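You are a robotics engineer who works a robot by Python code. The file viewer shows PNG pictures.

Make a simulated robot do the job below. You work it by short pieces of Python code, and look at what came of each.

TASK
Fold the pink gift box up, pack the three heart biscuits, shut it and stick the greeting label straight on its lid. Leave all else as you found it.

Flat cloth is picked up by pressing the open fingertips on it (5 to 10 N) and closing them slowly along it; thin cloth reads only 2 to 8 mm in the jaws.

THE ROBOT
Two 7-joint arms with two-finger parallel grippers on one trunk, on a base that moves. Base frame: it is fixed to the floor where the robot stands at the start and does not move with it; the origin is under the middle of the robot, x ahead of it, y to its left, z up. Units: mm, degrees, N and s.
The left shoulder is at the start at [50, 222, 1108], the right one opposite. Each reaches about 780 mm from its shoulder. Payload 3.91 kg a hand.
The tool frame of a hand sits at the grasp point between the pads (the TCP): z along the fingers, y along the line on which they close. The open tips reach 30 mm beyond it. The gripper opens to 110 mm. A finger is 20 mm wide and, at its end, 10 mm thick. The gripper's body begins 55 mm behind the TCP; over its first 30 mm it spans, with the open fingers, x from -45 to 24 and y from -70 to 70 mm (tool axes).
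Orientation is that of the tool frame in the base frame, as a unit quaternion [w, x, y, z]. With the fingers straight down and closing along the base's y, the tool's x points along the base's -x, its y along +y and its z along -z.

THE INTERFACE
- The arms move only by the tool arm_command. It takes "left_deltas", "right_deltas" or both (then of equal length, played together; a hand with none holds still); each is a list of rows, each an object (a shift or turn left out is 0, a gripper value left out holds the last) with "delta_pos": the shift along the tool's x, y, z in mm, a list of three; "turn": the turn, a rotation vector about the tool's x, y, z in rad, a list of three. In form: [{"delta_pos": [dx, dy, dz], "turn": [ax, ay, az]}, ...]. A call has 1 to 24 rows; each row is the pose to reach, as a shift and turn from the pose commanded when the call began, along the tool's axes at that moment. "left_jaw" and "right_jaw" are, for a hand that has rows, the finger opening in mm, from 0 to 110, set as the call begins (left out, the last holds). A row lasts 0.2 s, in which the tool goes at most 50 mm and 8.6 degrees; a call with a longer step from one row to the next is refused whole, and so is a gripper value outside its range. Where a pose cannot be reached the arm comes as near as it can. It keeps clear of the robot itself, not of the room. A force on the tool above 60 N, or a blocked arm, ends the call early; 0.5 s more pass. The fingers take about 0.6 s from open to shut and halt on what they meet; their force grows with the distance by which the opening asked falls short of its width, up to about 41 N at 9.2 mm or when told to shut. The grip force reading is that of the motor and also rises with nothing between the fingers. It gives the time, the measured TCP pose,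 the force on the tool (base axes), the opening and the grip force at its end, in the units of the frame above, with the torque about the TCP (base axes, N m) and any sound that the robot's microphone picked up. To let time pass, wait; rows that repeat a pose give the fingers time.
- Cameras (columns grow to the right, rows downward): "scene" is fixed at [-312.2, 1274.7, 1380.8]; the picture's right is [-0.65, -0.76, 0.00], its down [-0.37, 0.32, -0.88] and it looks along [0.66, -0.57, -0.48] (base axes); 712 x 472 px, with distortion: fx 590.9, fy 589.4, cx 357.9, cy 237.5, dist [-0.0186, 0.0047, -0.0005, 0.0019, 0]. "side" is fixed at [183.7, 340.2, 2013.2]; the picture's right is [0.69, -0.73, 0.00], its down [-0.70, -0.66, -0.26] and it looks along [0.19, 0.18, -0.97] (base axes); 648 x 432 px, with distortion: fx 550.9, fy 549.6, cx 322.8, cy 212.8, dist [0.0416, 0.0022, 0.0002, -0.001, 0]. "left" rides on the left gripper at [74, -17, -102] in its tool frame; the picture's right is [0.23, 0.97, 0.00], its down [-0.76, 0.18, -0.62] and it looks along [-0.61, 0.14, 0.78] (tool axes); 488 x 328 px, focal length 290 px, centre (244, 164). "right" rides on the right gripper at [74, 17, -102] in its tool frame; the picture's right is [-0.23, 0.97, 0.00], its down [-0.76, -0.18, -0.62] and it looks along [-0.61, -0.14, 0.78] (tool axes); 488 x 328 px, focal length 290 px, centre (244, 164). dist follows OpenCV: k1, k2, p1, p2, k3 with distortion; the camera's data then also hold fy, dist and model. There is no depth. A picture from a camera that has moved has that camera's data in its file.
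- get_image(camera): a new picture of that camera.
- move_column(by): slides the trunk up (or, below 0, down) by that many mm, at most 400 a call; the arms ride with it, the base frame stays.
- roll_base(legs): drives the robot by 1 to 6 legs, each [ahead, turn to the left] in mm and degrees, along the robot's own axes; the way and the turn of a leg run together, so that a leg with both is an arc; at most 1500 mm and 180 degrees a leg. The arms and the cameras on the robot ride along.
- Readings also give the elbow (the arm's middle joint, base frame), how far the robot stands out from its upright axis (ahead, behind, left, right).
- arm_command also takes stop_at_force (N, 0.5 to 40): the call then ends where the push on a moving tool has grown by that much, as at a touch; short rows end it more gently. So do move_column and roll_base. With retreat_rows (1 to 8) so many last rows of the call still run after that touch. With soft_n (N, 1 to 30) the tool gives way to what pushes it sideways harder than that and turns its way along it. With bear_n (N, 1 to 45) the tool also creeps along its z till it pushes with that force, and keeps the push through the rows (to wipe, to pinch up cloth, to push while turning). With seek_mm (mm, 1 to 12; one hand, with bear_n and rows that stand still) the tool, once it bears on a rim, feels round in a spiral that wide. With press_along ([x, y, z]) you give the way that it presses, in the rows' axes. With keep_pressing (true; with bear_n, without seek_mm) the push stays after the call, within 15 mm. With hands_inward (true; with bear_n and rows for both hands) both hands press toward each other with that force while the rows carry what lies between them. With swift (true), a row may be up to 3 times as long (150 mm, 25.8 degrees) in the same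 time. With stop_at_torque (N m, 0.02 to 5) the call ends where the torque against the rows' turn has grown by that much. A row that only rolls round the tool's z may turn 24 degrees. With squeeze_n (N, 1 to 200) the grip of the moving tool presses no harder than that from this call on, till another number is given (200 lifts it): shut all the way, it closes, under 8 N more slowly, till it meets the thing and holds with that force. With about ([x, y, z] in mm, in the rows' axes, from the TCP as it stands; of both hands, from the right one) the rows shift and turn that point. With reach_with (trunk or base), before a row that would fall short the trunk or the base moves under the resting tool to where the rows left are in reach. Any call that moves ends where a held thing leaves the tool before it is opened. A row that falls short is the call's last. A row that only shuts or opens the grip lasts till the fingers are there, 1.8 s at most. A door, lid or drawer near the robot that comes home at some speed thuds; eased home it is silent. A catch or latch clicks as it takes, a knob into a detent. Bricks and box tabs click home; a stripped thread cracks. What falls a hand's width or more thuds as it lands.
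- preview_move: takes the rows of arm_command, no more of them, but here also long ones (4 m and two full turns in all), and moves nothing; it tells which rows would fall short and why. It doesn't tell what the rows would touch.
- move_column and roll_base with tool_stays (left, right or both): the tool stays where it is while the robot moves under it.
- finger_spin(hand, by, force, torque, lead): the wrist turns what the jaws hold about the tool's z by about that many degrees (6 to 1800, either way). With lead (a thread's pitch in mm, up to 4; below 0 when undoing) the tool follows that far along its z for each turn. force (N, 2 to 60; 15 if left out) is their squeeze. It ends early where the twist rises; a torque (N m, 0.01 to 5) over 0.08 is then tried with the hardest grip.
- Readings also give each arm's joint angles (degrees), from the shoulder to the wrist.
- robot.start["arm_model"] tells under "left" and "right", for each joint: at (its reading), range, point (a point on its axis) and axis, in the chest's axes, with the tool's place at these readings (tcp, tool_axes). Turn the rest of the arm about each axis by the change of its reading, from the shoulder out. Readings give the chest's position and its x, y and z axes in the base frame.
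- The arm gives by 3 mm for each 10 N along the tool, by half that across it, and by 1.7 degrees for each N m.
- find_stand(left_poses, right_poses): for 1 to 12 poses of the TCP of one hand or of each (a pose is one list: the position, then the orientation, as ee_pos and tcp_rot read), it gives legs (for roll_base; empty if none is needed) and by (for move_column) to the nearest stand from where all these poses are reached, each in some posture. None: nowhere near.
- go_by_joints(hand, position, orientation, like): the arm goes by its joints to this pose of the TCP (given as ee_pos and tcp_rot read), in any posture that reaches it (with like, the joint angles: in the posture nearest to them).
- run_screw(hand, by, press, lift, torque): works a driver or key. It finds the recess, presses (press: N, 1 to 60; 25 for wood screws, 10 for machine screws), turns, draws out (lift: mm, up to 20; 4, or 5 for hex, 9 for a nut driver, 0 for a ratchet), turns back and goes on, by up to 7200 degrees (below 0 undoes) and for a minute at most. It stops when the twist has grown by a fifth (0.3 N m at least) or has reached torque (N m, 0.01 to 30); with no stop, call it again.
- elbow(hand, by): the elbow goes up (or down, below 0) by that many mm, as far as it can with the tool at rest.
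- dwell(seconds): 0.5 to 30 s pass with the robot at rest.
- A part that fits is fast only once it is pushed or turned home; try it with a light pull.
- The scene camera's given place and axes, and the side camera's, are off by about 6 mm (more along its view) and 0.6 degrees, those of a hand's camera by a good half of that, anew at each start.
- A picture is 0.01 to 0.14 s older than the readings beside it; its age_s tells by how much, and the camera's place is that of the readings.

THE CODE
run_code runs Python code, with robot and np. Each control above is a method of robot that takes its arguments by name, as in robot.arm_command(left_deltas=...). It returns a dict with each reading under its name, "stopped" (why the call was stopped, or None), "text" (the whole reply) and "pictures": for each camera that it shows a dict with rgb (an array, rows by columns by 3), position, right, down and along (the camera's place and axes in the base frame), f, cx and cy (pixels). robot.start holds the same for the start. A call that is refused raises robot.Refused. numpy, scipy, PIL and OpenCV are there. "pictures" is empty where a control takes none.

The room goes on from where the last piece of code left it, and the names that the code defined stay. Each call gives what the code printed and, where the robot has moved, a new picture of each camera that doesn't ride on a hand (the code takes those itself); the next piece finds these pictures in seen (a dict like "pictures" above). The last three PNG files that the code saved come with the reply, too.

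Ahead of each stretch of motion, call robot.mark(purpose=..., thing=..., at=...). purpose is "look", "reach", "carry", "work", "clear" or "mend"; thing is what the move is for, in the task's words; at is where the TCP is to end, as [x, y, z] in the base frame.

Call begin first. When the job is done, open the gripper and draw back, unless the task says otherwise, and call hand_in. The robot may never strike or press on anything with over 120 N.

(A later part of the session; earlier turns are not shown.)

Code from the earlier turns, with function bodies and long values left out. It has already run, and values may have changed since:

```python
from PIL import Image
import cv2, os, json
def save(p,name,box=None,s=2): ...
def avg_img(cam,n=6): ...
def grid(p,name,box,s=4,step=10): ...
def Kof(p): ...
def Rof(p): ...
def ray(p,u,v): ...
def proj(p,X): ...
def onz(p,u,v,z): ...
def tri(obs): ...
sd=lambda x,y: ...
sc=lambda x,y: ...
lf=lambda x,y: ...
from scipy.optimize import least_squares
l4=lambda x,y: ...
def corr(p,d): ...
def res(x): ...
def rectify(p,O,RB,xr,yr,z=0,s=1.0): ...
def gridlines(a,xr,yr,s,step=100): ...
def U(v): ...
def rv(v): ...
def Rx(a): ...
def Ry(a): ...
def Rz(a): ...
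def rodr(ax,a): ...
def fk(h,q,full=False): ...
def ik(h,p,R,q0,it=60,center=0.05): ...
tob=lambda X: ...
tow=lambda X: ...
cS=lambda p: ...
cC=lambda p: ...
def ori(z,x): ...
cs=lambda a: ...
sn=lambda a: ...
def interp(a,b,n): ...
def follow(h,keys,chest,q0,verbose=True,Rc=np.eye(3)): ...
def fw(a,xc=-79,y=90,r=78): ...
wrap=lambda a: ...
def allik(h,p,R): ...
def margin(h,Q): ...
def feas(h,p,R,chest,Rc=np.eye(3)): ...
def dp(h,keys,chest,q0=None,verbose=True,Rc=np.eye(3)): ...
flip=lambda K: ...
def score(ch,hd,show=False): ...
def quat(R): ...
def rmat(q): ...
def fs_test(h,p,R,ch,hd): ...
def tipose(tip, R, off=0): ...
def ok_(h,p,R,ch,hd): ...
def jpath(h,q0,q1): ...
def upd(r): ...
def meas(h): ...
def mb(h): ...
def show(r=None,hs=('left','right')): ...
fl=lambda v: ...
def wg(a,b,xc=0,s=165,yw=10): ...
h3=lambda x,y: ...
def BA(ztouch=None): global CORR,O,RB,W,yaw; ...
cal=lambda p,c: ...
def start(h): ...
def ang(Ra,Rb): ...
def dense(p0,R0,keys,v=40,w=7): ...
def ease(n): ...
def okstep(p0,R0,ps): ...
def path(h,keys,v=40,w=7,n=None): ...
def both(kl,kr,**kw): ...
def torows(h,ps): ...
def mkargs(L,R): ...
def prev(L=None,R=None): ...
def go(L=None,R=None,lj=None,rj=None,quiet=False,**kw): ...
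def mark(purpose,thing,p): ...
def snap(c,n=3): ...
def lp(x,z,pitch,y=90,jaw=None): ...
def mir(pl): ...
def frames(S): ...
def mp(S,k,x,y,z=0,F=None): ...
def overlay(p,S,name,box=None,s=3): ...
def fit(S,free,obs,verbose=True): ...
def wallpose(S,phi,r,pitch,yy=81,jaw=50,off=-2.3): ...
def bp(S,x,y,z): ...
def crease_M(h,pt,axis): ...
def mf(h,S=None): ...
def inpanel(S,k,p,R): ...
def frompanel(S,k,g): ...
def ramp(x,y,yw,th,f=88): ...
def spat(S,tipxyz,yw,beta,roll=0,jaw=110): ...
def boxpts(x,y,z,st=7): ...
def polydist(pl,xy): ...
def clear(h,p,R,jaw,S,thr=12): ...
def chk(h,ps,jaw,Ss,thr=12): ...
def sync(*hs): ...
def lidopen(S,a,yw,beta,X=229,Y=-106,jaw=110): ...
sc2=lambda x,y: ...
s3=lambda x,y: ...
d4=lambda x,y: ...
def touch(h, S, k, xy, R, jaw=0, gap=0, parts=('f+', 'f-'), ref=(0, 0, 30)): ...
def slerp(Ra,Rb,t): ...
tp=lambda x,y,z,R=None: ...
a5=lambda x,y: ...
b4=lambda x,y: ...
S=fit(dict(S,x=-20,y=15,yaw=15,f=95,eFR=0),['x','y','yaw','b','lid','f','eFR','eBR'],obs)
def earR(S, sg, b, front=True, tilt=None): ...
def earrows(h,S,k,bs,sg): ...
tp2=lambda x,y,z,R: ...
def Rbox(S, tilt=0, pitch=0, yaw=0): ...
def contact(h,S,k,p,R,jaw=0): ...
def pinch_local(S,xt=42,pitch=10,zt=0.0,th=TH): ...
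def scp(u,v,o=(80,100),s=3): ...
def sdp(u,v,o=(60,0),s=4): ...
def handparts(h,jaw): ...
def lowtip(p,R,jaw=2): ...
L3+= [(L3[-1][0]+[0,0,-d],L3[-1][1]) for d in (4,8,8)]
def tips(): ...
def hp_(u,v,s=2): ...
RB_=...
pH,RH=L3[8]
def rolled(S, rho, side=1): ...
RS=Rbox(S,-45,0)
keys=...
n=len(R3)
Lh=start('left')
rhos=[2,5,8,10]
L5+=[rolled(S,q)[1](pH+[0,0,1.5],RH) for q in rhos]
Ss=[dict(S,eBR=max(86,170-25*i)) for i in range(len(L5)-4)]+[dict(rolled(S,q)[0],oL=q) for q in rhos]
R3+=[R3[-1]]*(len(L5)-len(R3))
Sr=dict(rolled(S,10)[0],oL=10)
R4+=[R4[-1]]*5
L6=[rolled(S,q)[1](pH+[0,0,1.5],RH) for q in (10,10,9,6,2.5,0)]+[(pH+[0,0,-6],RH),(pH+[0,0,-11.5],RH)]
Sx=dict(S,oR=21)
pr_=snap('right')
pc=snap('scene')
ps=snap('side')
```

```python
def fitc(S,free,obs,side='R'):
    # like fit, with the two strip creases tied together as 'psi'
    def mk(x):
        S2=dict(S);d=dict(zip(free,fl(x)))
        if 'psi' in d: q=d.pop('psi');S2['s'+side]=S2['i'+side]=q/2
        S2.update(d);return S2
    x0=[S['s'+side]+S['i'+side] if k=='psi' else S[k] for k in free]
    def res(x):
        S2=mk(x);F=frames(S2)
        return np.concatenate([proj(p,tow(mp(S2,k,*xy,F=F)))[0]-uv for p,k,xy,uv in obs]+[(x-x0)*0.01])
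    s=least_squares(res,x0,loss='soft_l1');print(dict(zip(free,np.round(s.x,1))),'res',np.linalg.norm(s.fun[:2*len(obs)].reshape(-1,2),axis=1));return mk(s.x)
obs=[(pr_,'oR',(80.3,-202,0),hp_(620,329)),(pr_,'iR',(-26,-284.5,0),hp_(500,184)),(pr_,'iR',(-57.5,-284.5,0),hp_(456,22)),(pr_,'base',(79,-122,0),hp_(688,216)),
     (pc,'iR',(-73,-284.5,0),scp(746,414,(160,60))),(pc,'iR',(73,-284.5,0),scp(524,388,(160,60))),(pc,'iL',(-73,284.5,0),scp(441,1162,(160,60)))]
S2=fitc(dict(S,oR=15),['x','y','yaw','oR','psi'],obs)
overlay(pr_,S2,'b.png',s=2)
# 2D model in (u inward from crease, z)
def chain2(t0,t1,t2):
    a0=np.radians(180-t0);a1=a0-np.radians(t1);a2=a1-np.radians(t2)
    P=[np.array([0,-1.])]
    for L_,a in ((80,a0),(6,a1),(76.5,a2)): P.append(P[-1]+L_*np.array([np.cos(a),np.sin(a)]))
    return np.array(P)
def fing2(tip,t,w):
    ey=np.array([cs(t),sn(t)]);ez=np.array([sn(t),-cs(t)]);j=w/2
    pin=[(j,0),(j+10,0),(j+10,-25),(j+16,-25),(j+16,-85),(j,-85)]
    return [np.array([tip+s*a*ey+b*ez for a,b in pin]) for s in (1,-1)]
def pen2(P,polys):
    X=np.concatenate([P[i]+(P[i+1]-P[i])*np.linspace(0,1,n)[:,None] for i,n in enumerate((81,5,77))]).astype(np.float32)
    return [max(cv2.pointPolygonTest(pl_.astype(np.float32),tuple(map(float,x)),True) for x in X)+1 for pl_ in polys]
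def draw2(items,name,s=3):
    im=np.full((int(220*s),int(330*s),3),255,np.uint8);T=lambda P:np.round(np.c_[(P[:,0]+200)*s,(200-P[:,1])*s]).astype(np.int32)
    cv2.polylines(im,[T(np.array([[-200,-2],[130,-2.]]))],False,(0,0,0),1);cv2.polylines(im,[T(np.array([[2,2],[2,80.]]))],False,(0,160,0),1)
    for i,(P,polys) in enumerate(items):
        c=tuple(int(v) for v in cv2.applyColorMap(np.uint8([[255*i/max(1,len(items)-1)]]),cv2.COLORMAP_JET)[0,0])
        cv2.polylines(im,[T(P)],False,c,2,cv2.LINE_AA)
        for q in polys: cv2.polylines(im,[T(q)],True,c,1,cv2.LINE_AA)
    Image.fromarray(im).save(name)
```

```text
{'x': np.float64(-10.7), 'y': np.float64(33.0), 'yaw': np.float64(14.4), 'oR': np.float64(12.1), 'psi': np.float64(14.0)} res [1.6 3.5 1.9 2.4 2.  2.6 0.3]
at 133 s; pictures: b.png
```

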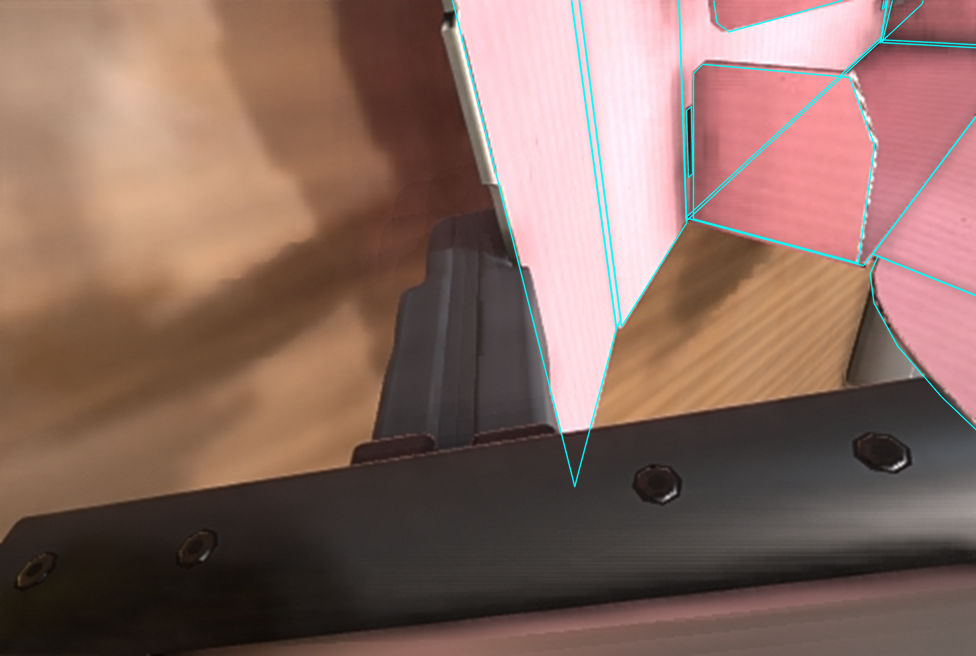

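```python
S.update(x=S2['x'],y=S2['y'],yaw=S2['yaw'],f=79)
from scipy.optimize import brentq
def pose1(ph,psi,t,w,r):
    # inner finger's tip (back corner region) touches the inner wall's outer face at r
    P=chain2(ph,psi/2,psi/2);d=U(P[3]-P[2]);n=np.array([-d[1],d[0]])
    f=fing2(np.zeros(2),t,w)[0];c=f[:2];k=np.argmin(c@n)
    tip=P[2]+r*d+n-c[k]
    f=fing2(tip,t,w)[0];Q=np.concatenate([f[i]+(f[(i+1)%6]-f[i])*np.linspace(0,1,40)[:,None] for i in range(6)])-P[2]
    m=(Q@d<76.5)&(Q@d>0);tip=tip-n*((Q[m]@n).min()-1)
    return P,tip
def pose2(ph,psi,t,w):
    P=chain2(ph,psi/2,psi/2);d=U(P[3]-P[2]);n=np.array([-d[1],d[0]]);d0=U(P[1]-P[0]);n0=np.array([-d0[1],d0[0]])
    fi,fo=fing2(np.zeros(2),t,w);ci=fi[:2][np.argmin(fi[:2]@n)];co=fo[0]
    tip=np.linalg.solve([n,n0],[1+(P[2]-ci)@n,1+(P[0]-co)@n0])
    return P,tip,(tip+ci-P[2])@d,(tip+co-P[0])@d0
def hand3(tip,t,side=-1,x=4,pitch=0):
    R=Rbox(S,side*t,pitch);return bp(S,x,side*(122-tip[0]),tip[1])-30*R[:,2],R
p,R=mb('right');print(Rz(-S['yaw'])@(p+30*R[:,2]-bp(S,0,0,0)))
items=[];C1=[]
for ph,psi,t,r in [(16,18,45,54),(22,23,45,53),(29,29,46,53),(36,35,48,53),(42,41,50,53)]:
    P,tip=pose1(ph,psi,t,0,r);items.append((P,fing2(tip,t,0)));C1.append((tip,t));print(ph,psi,tip)
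C2=[]
for ph,psi,t,r in [(49,48,52,52),(55,56,54,51),(61,64,55,50),(66,70,55,48)]:
    P,tip=pose1(ph,psi,t,62,r);items.append((P,fing2(tip,t,62)));C2.append((tip,t));print(ph,psi,tip,np.round(pen2(P,fing2(tip,t,62)),1))
for ph,psi,t in [(70,72,54),(73,73,53)]:
    P,tip,r,h=pose2(ph,psi,t,62);items.append((P,fing2(tip,t,62)));C2.append((tip,t));print(ph,psi,tip,round(r),round(h))
draw2(items,'a.png')
items=[];C3=[]
for ph,psi,t in [(82,72,50),(86,78,45),(88,88,39),(88,100,32),(88,112,25),(88,124,18),(88,134,12),(88,142,7),(88,148,4)]:
    P,tip,r,h=pose2(ph,psi,t,42);items.append((P,fing2(tip,t,42)));C3.append((tip,t));print(ph,psi,tip,round(r),round(h))
draw2(items,'b.png')
```

```text
[  -2.3 -263.1   26.1]
16 18 [-137.1   42.3]
22 23 [-124.4   62. ]
29 29 [-110.2   79.1]
36 35 [-93.2  93.2]
42 41 [-76.1 102.7]
49 48 [-74.1  84.5] [ -0.1 -38.3]
55 56 [-53.4  85.3] [ -0.1 -25.1]
61 64 [-34.1  82.9] [  0. -16.]
66 70 [-15.3  86.6] [-0. -4.]
70 72 [-5.5 86.2] 50 66
73 73 [-0.8 84.1] 48 63
82 72 [ 3.3 80.8] 28 66
86 78 [ 9.4 77.5] 28 64
88 88 [13.2 73.2] 28 61
88 100 [14.8 68.5] 31 58
88 112 [16.1 62.6] 35 55
88 124 [17.2 54.9] 40 49
88 134 [18.  46.1] 47 43
88 142 [18.6 36.4] 56 35
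88 148 [19.1 26.1] 65 26
at 133 s; pictures: a.png, b.png
```

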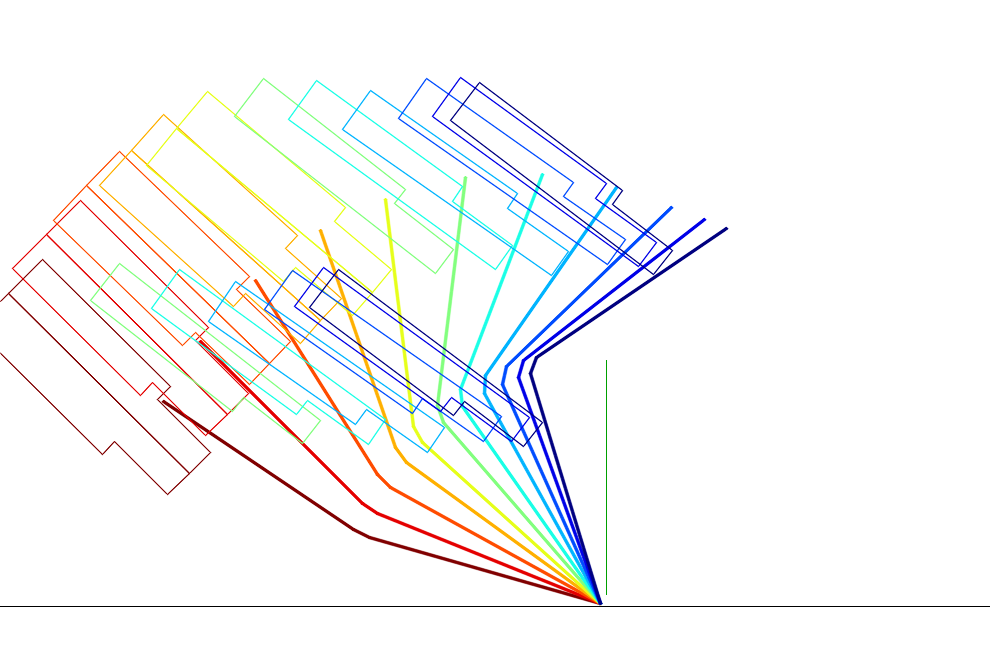

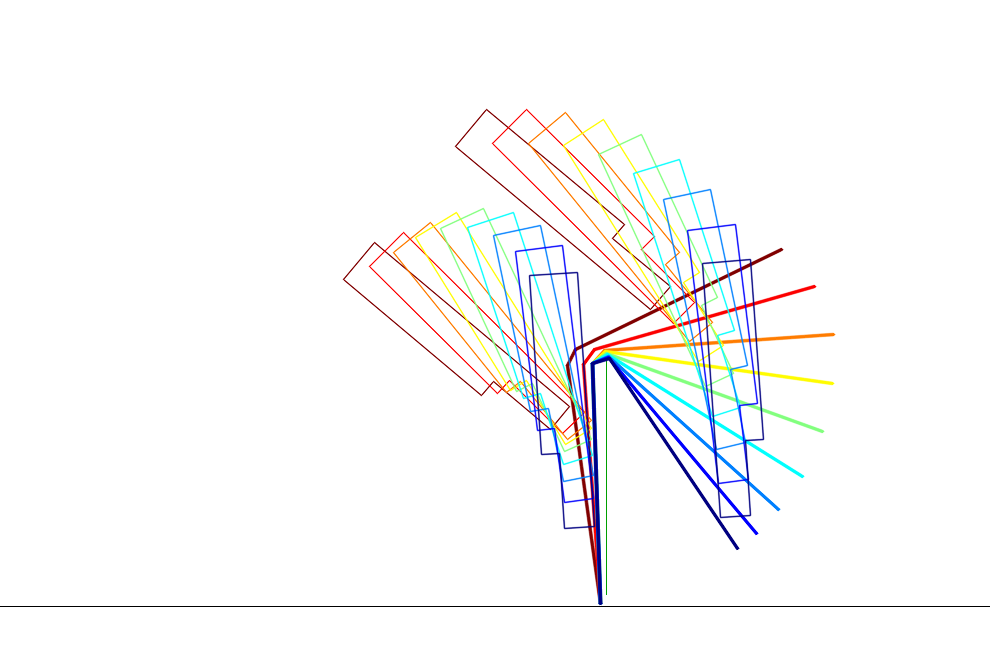

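```python
C1=[];Ss=[]
for ph,psi,t,r in [(19,20,45,54),(25,26,45,53),(32,32,46,52),(38,37,48,50),(43,42,50,49)]:
    P,tip=pose1(ph,psi,t,30,r);C1.append((tip,t));print(ph,psi,tip);Ss.append(dict(S,oR=ph,sR=psi/2,iR=psi/2))
R5=[hand3(tip,t,x=x) for (tip,t),x in zip(C1,(-1,0,1,2,2))]
print(okstep(*start('right'),R5));chk('right',R5,30,Ss,thr=12)
Rall=R5+[hand3(*c,x=2) for c in C2+C3]
t=prev(R=Rall)
print([x for q in Rall for x in clear('right',*q,62,dict(S,oR=-90),18) if x[0] not in('f+','f-')])
if 'every row' in t:
    mark('work','right side wall of the gift box',Rall[-1][0])
    r=go(R=R5,rj=30)
    pr_=snap('right');overlay(pr_,Ss[-1],'b.png',s=2);tips()
    pc=snap('scene');ps=snap('side');overlay(ps,Ss[-1],'a.png',box=(50,20,400,250),s=3);overlay(pc,Ss[-1],'c.png',box=(160,60,480,460),s=3)
```

```text
19 20 [-142.6   41.7]
25 26 [-129.    59.4]
32 32 [-112.9   74.2]
38 37 [-97.   82.7]
43 42 [-82.5  88.5]
True
right 0 [('f+', 'iR', 0)]
right 1 [('f+', 'iR', 0)]
right 2 [('f+', 'iR', 0)]
right 3 [('f+', 'iR', 0)]
right 4 [('f+', 'iR', 0)]
PREVIEW 0 20 every row is in reach
[]
  > right joints allow a turn about the tool's z of: [160.0, -180.0]
t=134.3 left: tcp [ -7.1 158.4  31.8] z [0.35, 0.08, -0.93] x [-0.91, -0.21, -0.36] F [-6.4  2.9 18.1] T [0.09, -0.11, 0.08] jaw 2.3 41.2 q [62, 32, -84, 93, 46, -74, 68]
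t=134.3 right: tcp [  47.  -186.8  110.9] z [-0.18, 0.74, -0.64] x [-0.97, -0.25, -0.01] F [-0.4 -1.   0.8] T [0.01, 0.02, -0.03] jaw 30.0 0.0 q [41, 41, -32, 73, 100, -88, 10]
left tip [ 45.4 120.4   3.7]
right tip [   1.3 -204.3   91.6]
at 134 s; pictures: scene, side, b.png, a.png, c.png
```

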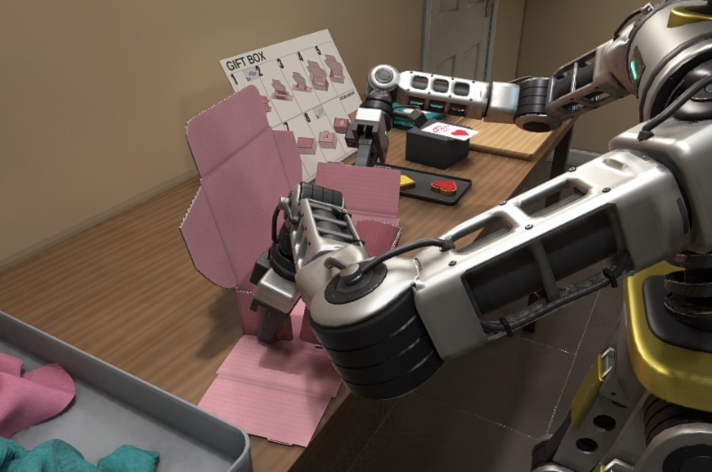

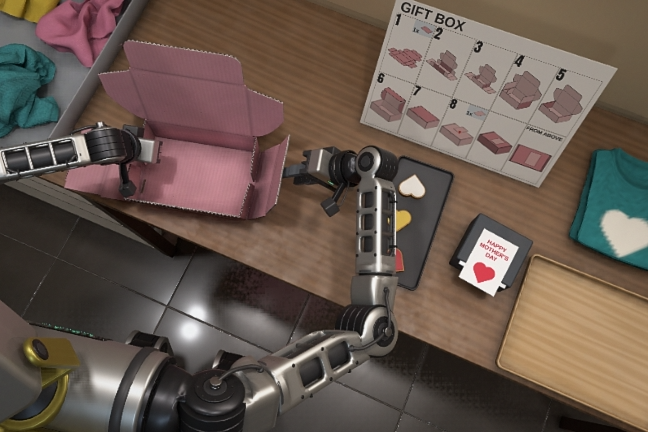

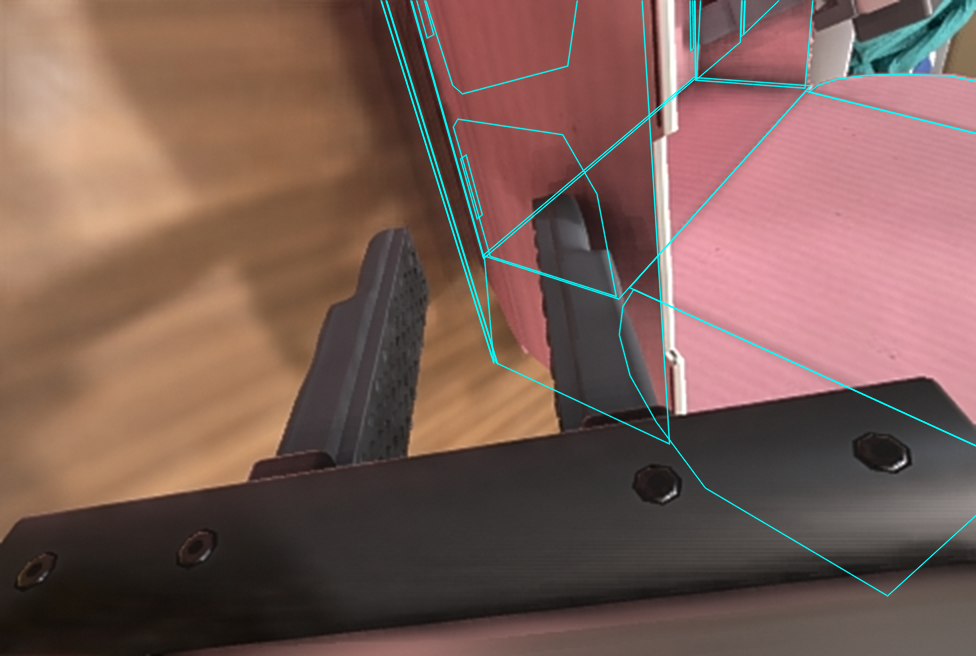

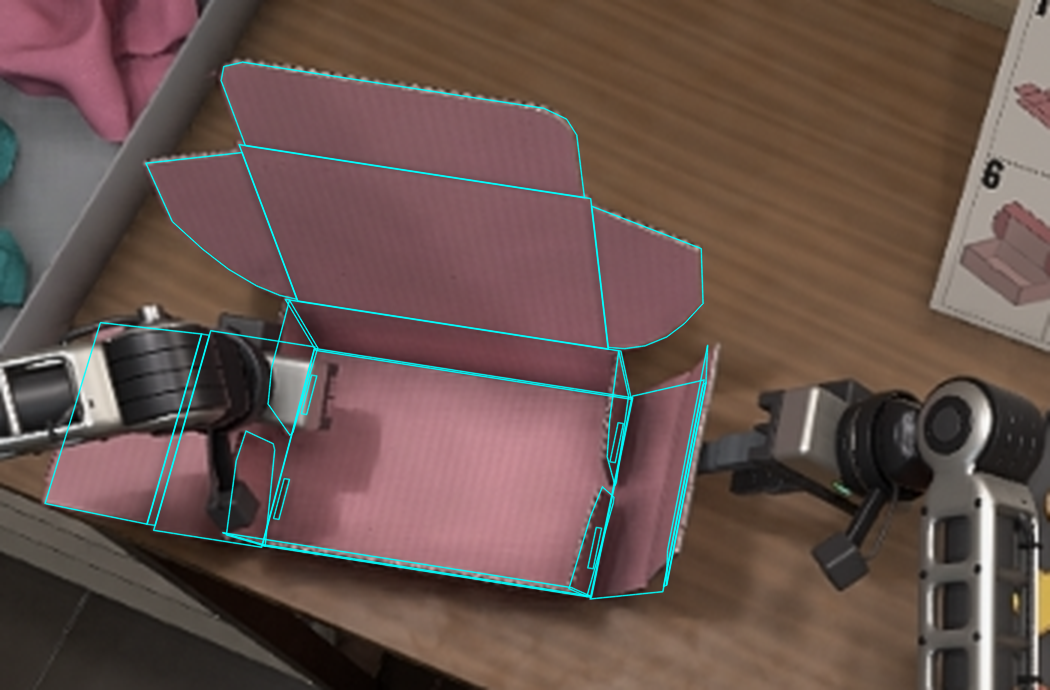

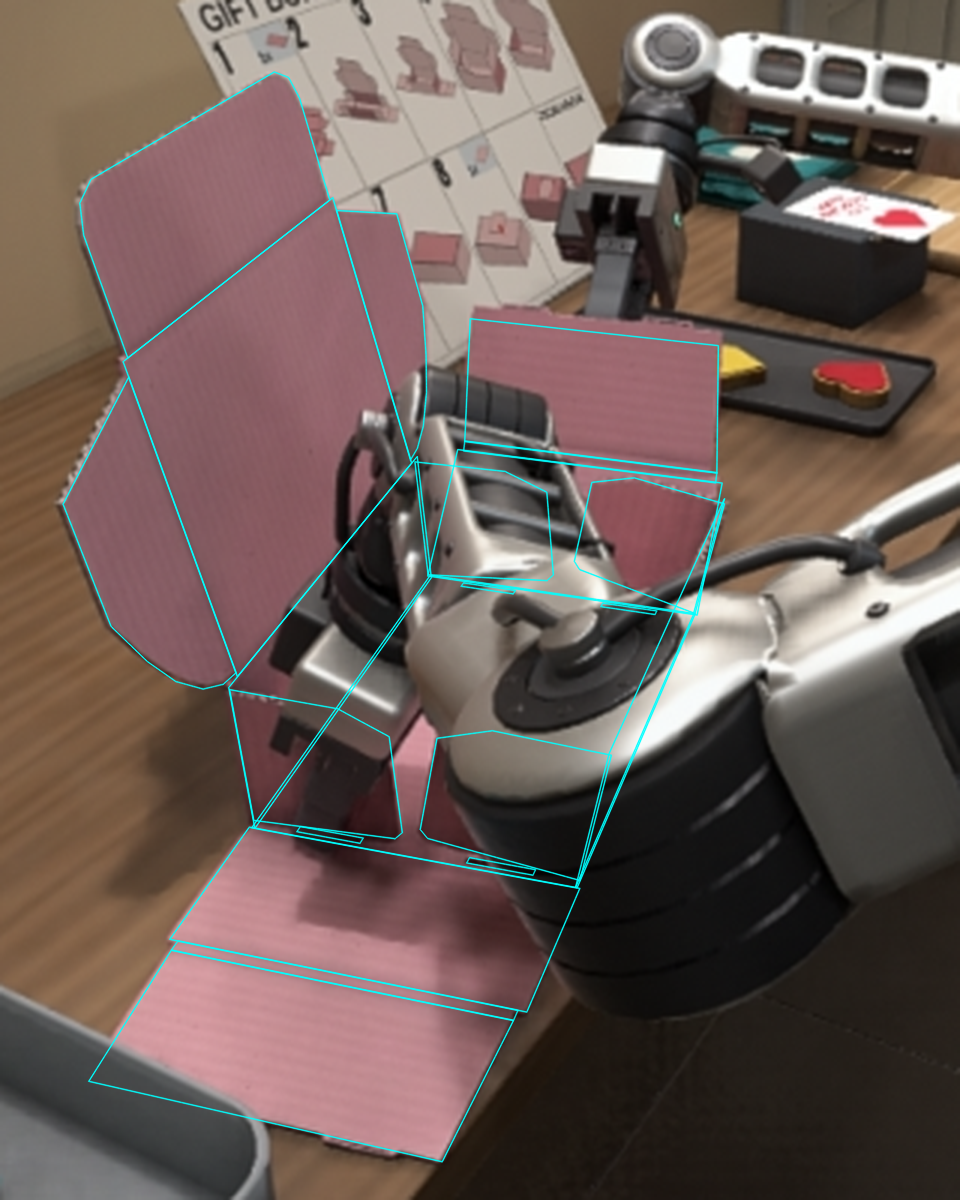

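```python
obs=[(pr_,'oR',(80.3,-202,-2),hp_(524,352)),(pr_,'iR',(-26,-284.5,-1),hp_(660,135)),(pr_,'iR',(26,-284.5,-1),hp_(673,353)),
     (pc,'iR',(-73,-284.5,0),scp(722,333,(160,60))),(pc,'iR',(73,-284.5,0),scp(473,307,(160,60))),(ps,'iR',(73,-284.5,-1),sdp(718,345,(50,20),3)),(ps,'iR',(-73,-284.5,-1),sdp(676,567,(50,20),3))]
S2=fitc(dict(S,oR=48,sR=15,iR=15),['oR','psi'],obs)
S3=fitc(dict(S,oR=48,sR=15,iR=15),['oR','psi','roll'],obs)
overlay(pr_,S2,'b.png',s=2);overlay(ps,S2,'a.png',box=(200,100,350,250),s=6)
p,R=mb('right');print(contact('right',S2,'iR',p,R,30))
```

```text
{'oR': np.float64(53.8), 'psi': np.float64(17.9)} res [0.7 6.1 1.6 1.1 1.1 0.9 6.1]
{'oR': np.float64(54.8), 'psi': np.float64(17.3), 'roll': np.float64(0.4)} res [0.  5.2 2.7 0.8 0.7 1.  6.1]
(array([  -8.8, -252.7,   -3.2]), array([10., 25., 30.]))
at 134 s; pictures: b.png, a.png
```

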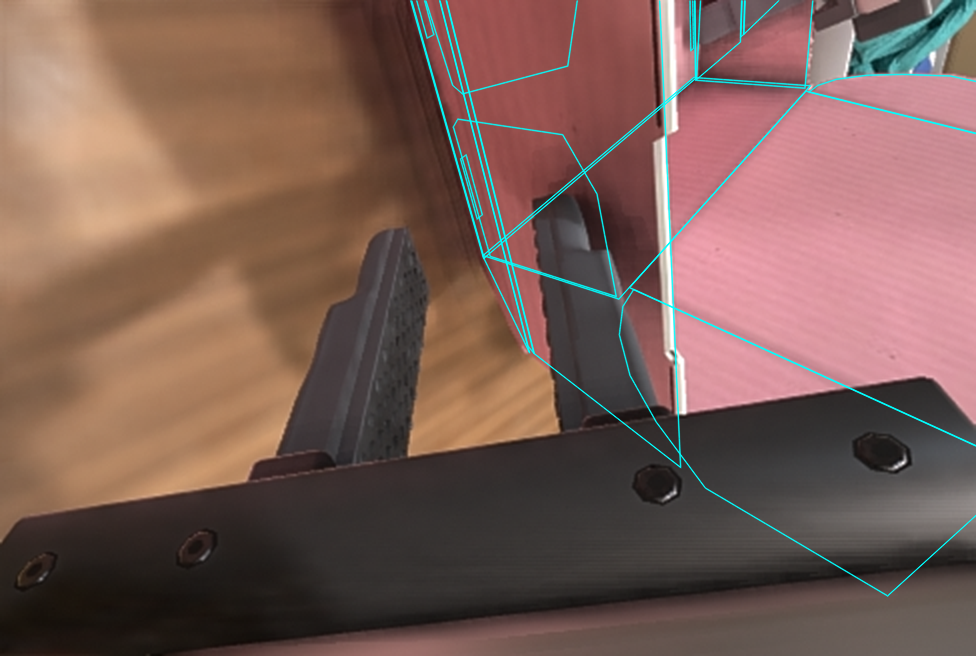

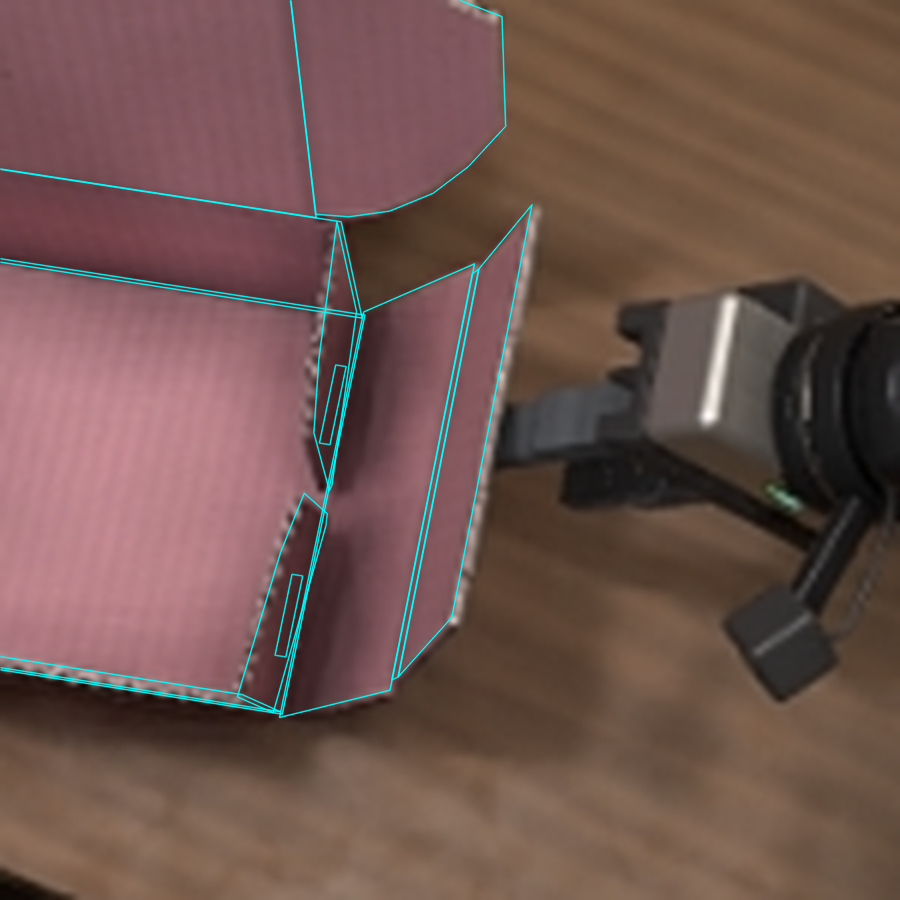

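```python
sync('right');W=52
items=[];C2=[];Ss=[]
for ph,psi,t,r in [(61,19,50,47),(70,21,50,47),(79,23,50,47),(86,27,50,47),(89,35,50,47),(89,44,50,47)]:
    P,tip=pose1(ph,psi,t,W,r);items.append((P,fing2(tip,t,W)));C2.append((tip,t));Ss.append(dict(S,oR=ph,sR=psi/2,iR=psi/2));print(ph,psi,tip,np.round(pen2(P,fing2(tip,t,W)),1))
for ph,psi,t in [(88.5,55,49),(88,67,46),(88,78,42)]:
    P,tip,r,h=pose2(ph,psi,t,W);items.append((P,fing2(tip,t,W)));C2.append((tip,t));Ss.append(dict(S,oR=ph,sR=psi/2,iR=psi/2));print(ph,psi,tip,round(r),round(h))
R6=[hand3(*c,x=2) for c in C2];print(okstep(*start('right'),R6));t=prev(R=R6)
if 'every row' in t:
    r=go(R=R6,rj=W)
    pr_=snap('right');overlay(pr_,Ss[-1],'b.png',s=2);tips()
    pc=snap('scene');ps=snap('side');overlay(ps,Ss[-1],'a.png',box=(150,90,350,250),s=5);overlay(pc,Ss[-1],'c.png',box=(260,140,460,320),s=5)
```

```text
61 19 [-73.1  93.2] [ -0.  -47.5]
70 21 [-51.7  99.5] [ -0. -39.]
79 23 [-29.6 102.1] [ -0. -30.]
86 27 [-10.3 100.8] [ -0.  -20.5]
89 35 [ 2.6 96.7] [ -0.  -11.7]
89 44 [15.4 99.7] [-0.   0.5]
88.5 55 [14.2 88.7] 39 70
88 67 [14.8 81.6] 36 64
88 78 [16.2 76. ] 36 60
True
PREVIEW 0 9 every row is in reach
  > right joints allow a turn about the tool's z of: [140.0, -190.0]
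t=136.4 left: tcp [ -7.  158.4  31.8] z [0.35, 0.08, -0.93] x [-0.91, -0.21, -0.36] F [-5.1  0.2 18.2] T [0.07, -0.11, 0.08] jaw 2.3 40.6 q [62, 32, -83, 93, 47, -74, 68]
t=136.4 right: tcp [ 22.5 -87.3 100.7] z [-0.17, 0.65, -0.74] x [-0.97, -0.25, -0.0] F [ 0.6 -1.7  4.1] T [0.05, 0.03, -0.04] jaw 52.4 1.9 q [44, 33, -40, 83, 88, -82, 26]
left tip [ 45.5 120.3   3.7]
right tip [   2.1 -104.4   78.5]
at 136 s; pictures: scene, side, b.png, a.png, c.png
```

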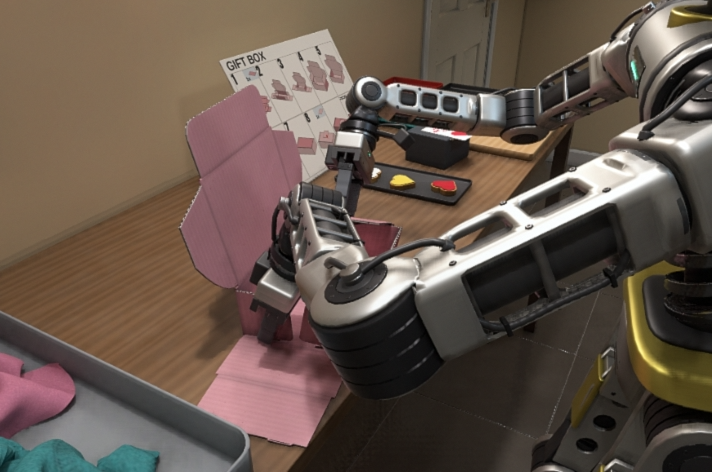

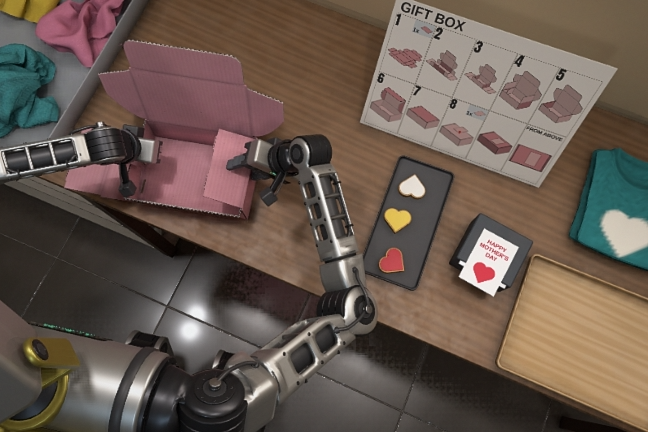

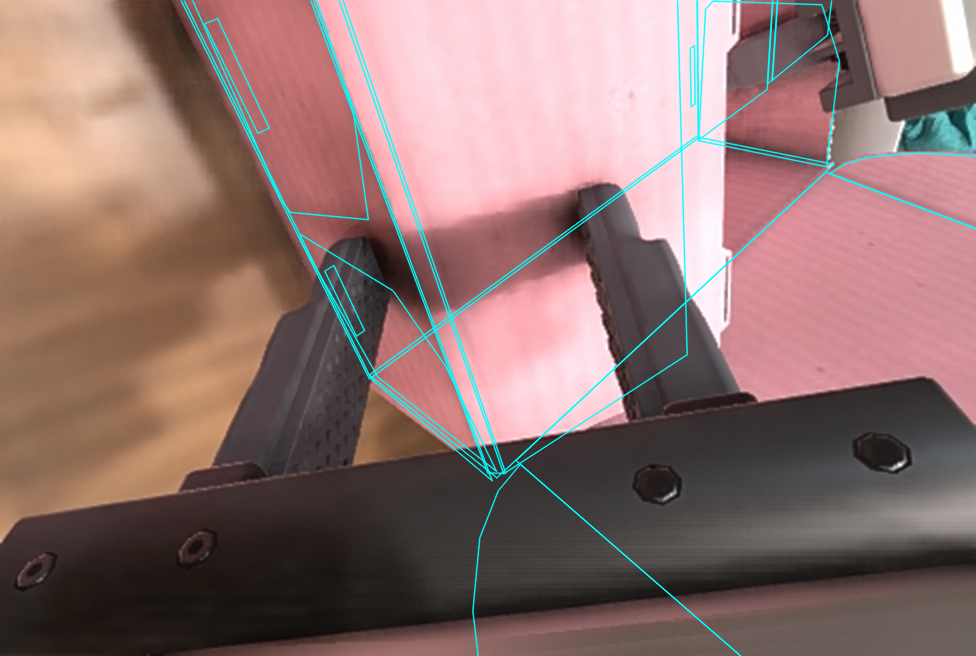

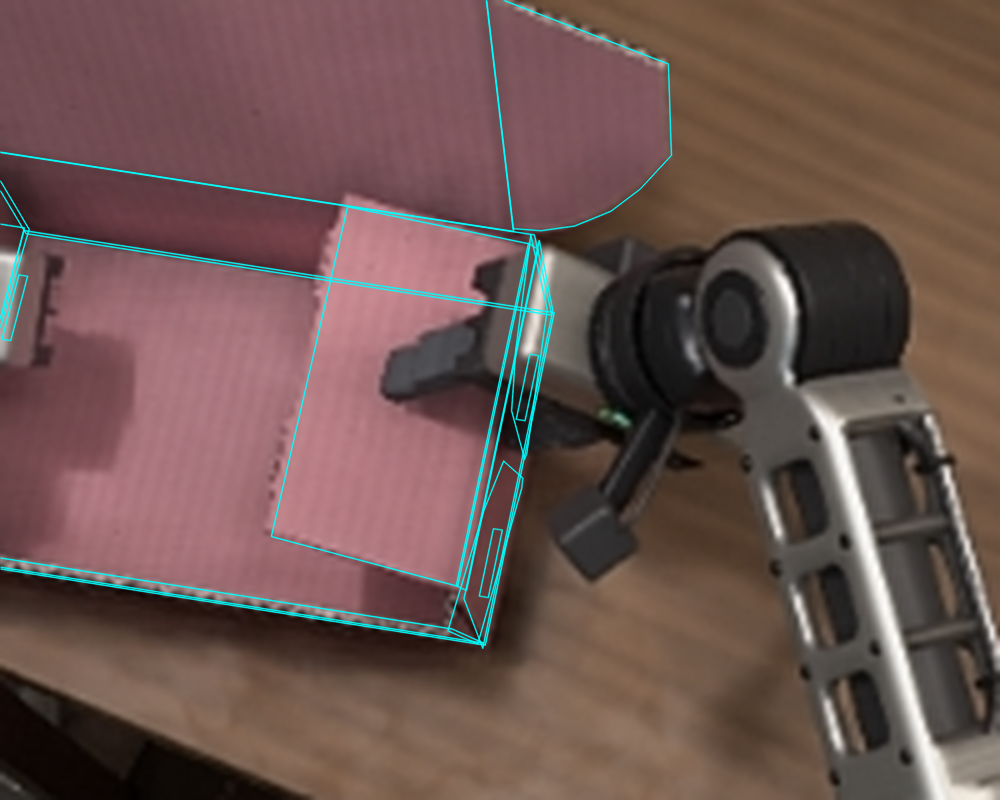

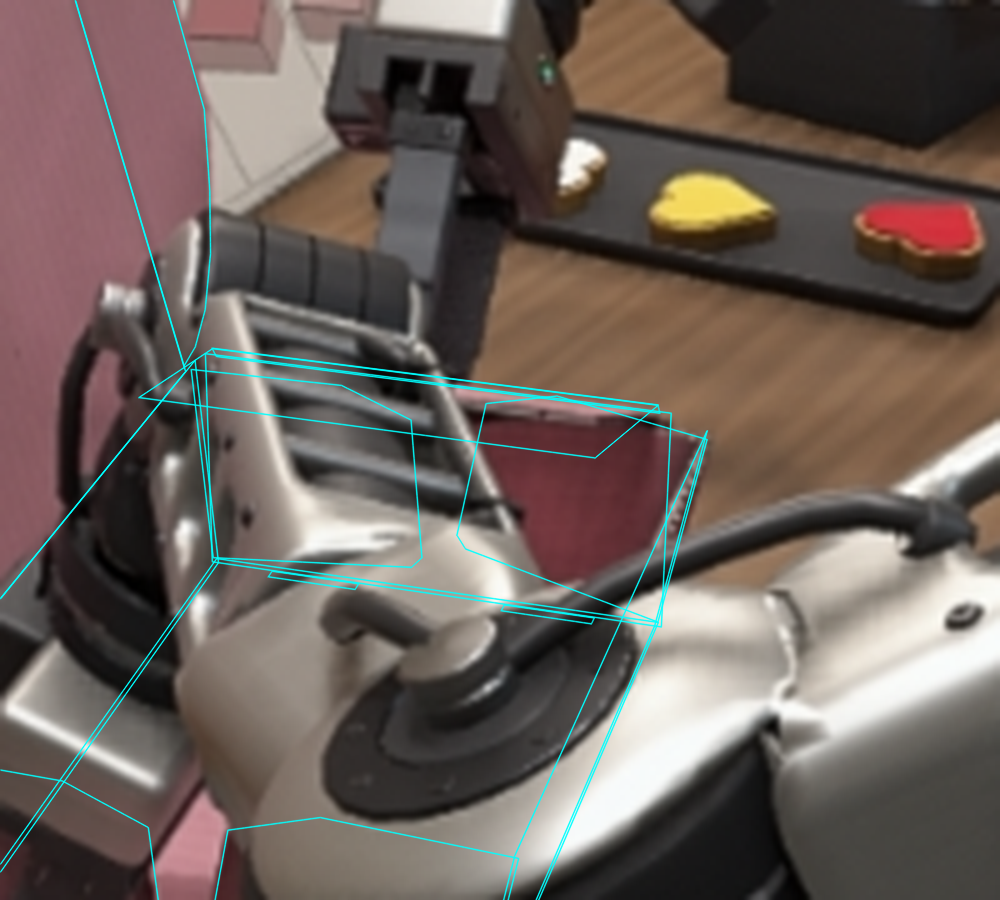

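```python
C3=[];Ss=[]
for ph,psi,t in [(88,90,36),(88,102,29),(88,113,22),(88,123,15),(88,132,9),(88,138,4),(87,142,1)]:
    P,tip,r,h=pose2(ph,psi,t,W);C3.append((tip-[1,1],t));Ss.append(dict(S,oR=ph,sR=psi/2,iR=psi/2));print(ph,psi,tip,round(r),round(h))
R7=[hand3(*c,x=2) for c in C3];print(okstep(*start('right'),R7));t=prev(R=R7)
print([x for q in R7 for x in clear('right',*q,W,Ss[-1],14) if x[0] not in('f+','f-')])
if 'every row' in t:
    r=go(R=R7)
    pr_=snap('right');overlay(pr_,Ss[-1],'b.png',s=2);tips()
    pc=snap('scene');ps=snap('side');overlay(ps,Ss[-1],'a.png',box=(150,90,350,250),s=5);overlay(pc,Ss[-1],'c.png',box=(260,140,460,320),s=5)
```

```text
88 90 [18.1 70.4] 38 56
88 102 [19.9 64.1] 41 53
88 113 [21.4 57.1] 46 48
88 123 [22.6 49.2] 52 44
88 132 [23.4 39.8] 60 37
88 138 [23.8 32.2] 67 31
87 142 [23.6 26.8] 72 27
True
PREVIEW 0 7 every row is in reach
[]
  > right joints allow a turn about the tool's z of: [170.0, -220.0]
t=138.3 left: tcp [ -7.  158.4  31.8] z [0.35, 0.08, -0.93] x [-0.91, -0.21, -0.36] F [-1.8  2.3 19.5] T [0.08, -0.1, 0.09] jaw 2.3 40.8 q [62, 32, -83, 93, 47, -74, 68]
t=138.3 right: tcp [ 16.7 -61.4  64.8] z [0.0, 0.03, -1.0] x [-0.97, -0.25, -0.01] F [-0.1 -2.4 16.4] T [0.11, 0.02, -0.1] jaw 53.6 6.8 q [57, 22, -64, 82, 59, -96, 48]
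left tip [ 45.5 120.3   3.7]
right tip [  3.2 -97.4  34.8]
at 139 s; pictures: scene, side, b.png, a.png, c.png
```

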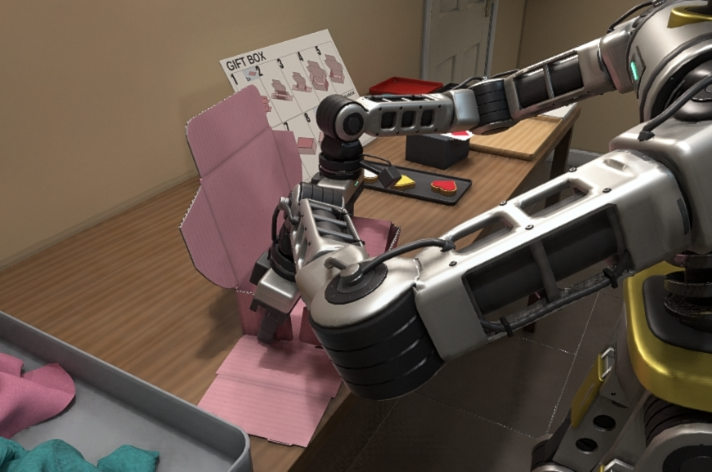

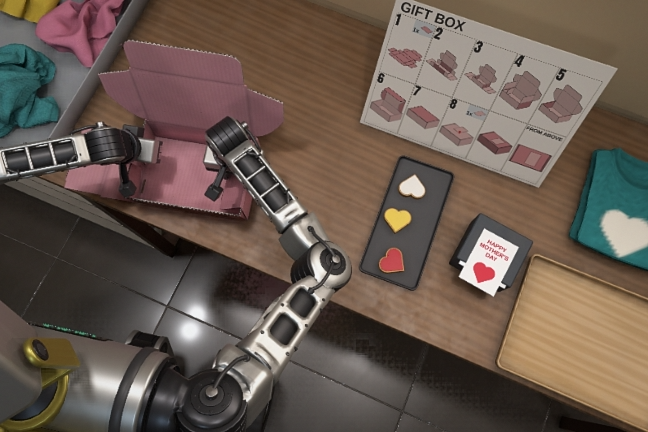

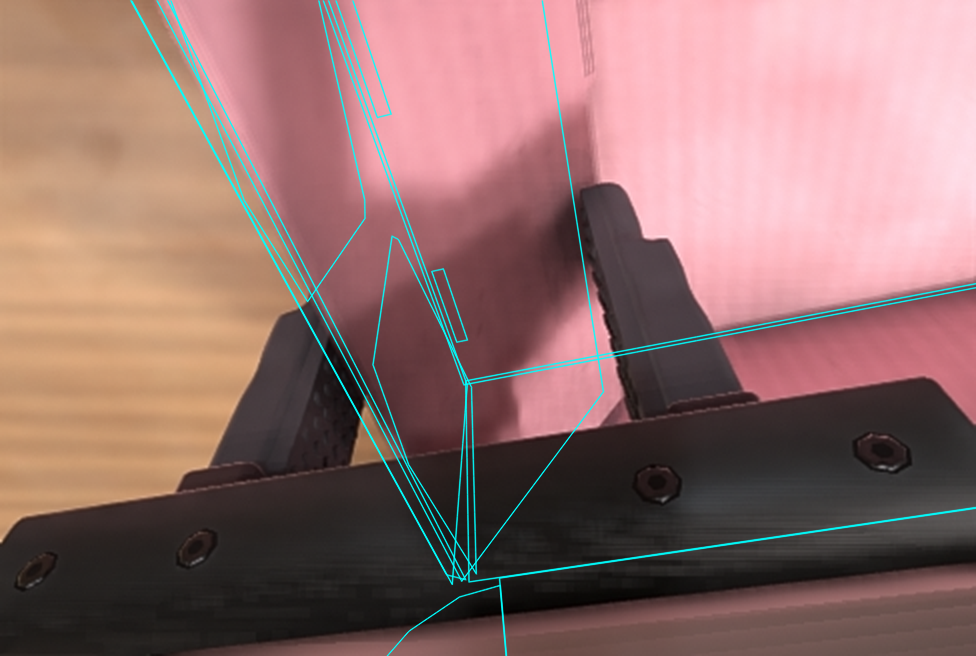

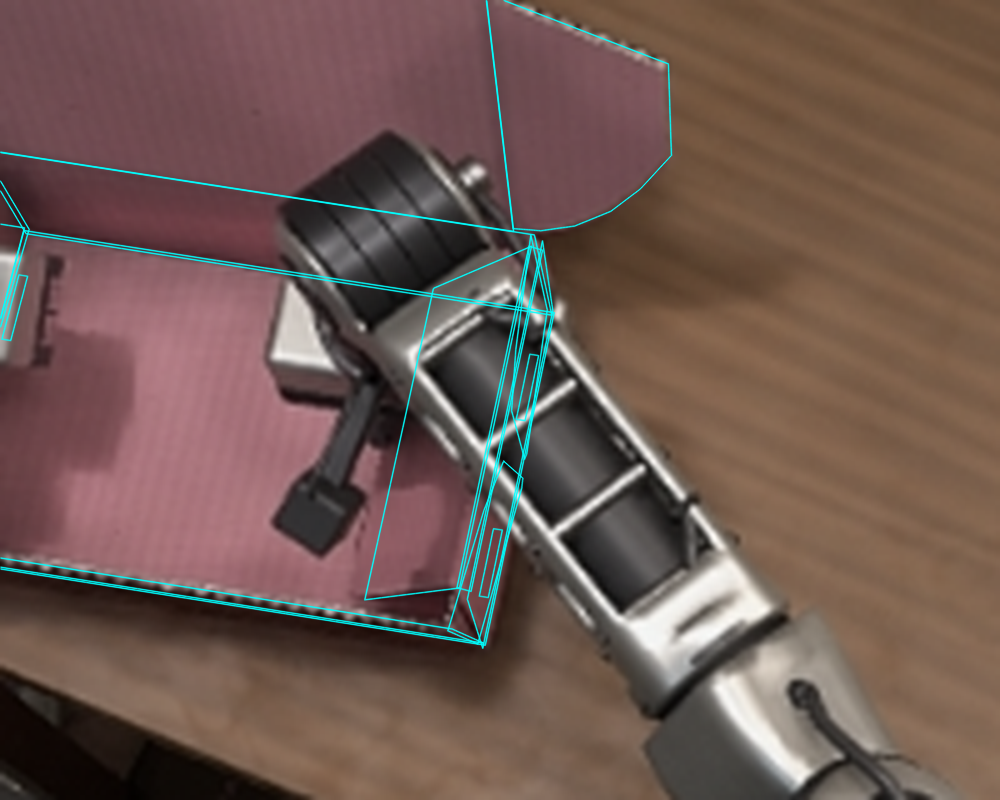

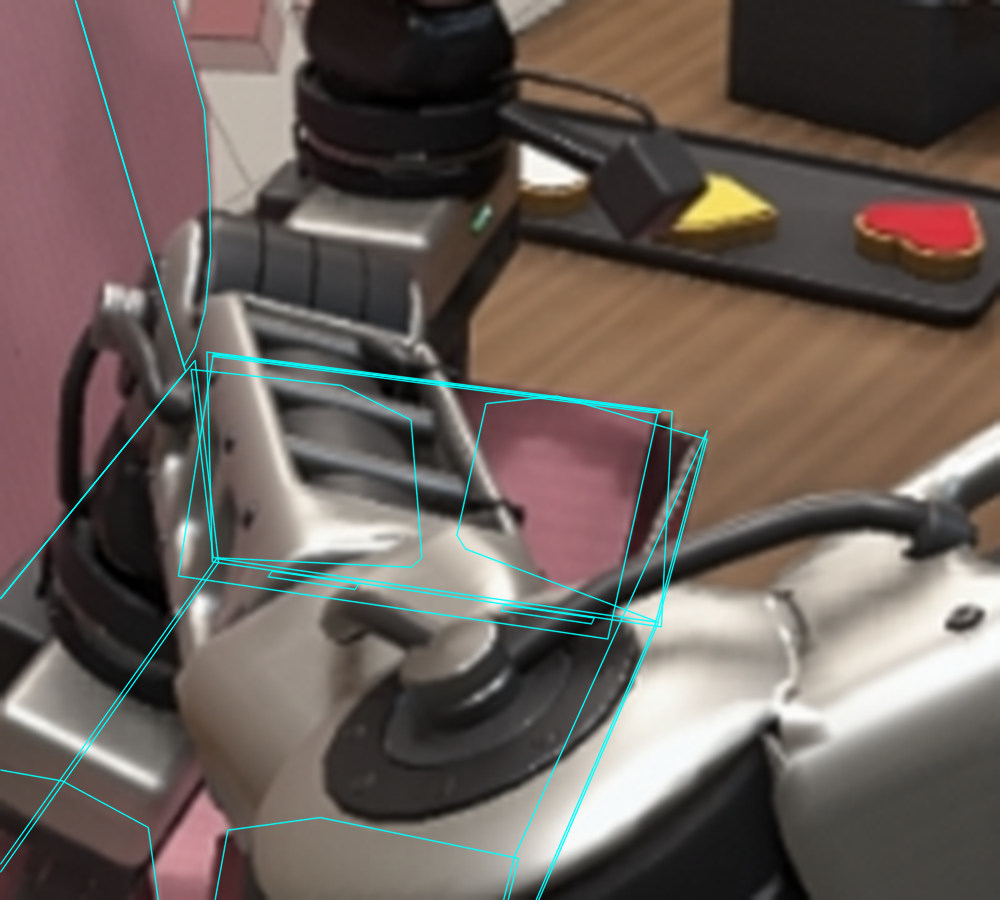

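```python
R8=[hand3(np.array(c),0,x=2) for c in [(19,28),(13,26),(7,23),(2.5,21),(2.5,21)]]
r=go(R=R8)
Sx=dict(S,oR=88,sR=80,iR=80)
pr_=snap('right');overlay(pr_,Sx,'b.png',s=2);tips()
pc=snap('scene');ps=snap('side');overlay(ps,Sx,'a.png',box=(150,90,350,250),s=5);save(pc,'c.png',(260,140,460,320),5)
```

```text
> right joints allow a turn about the tool's z of: [170.0, -220.0]
t=139.9 left: tcp [ -7.  155.3  31.7] z [0.35, 0.08, -0.93] x [-0.91, -0.21, -0.36] F [-1.4 -4.1 16.8] T [0.17, 0.05, 0.12] jaw 2.3 40.6 q [62, 32, -83, 93, 47, -74, 68]
t=139.9 right: tcp [ 18.3 -72.   54.4] z [-0.0, 0.03, -1.0] x [-0.97, -0.26, -0.01] F [-1.6 13.   5.5] T [0.54, 0.07, -0.13] jaw 53.6 6.8 q [56, 23, -64, 82, 59, -94, 46]
left tip [ 44.7 117.2   3.6]
right tip [   2.  -107.9   24.4]
at 140 s; pictures: scene, side, b.png, a.png, c.png
```

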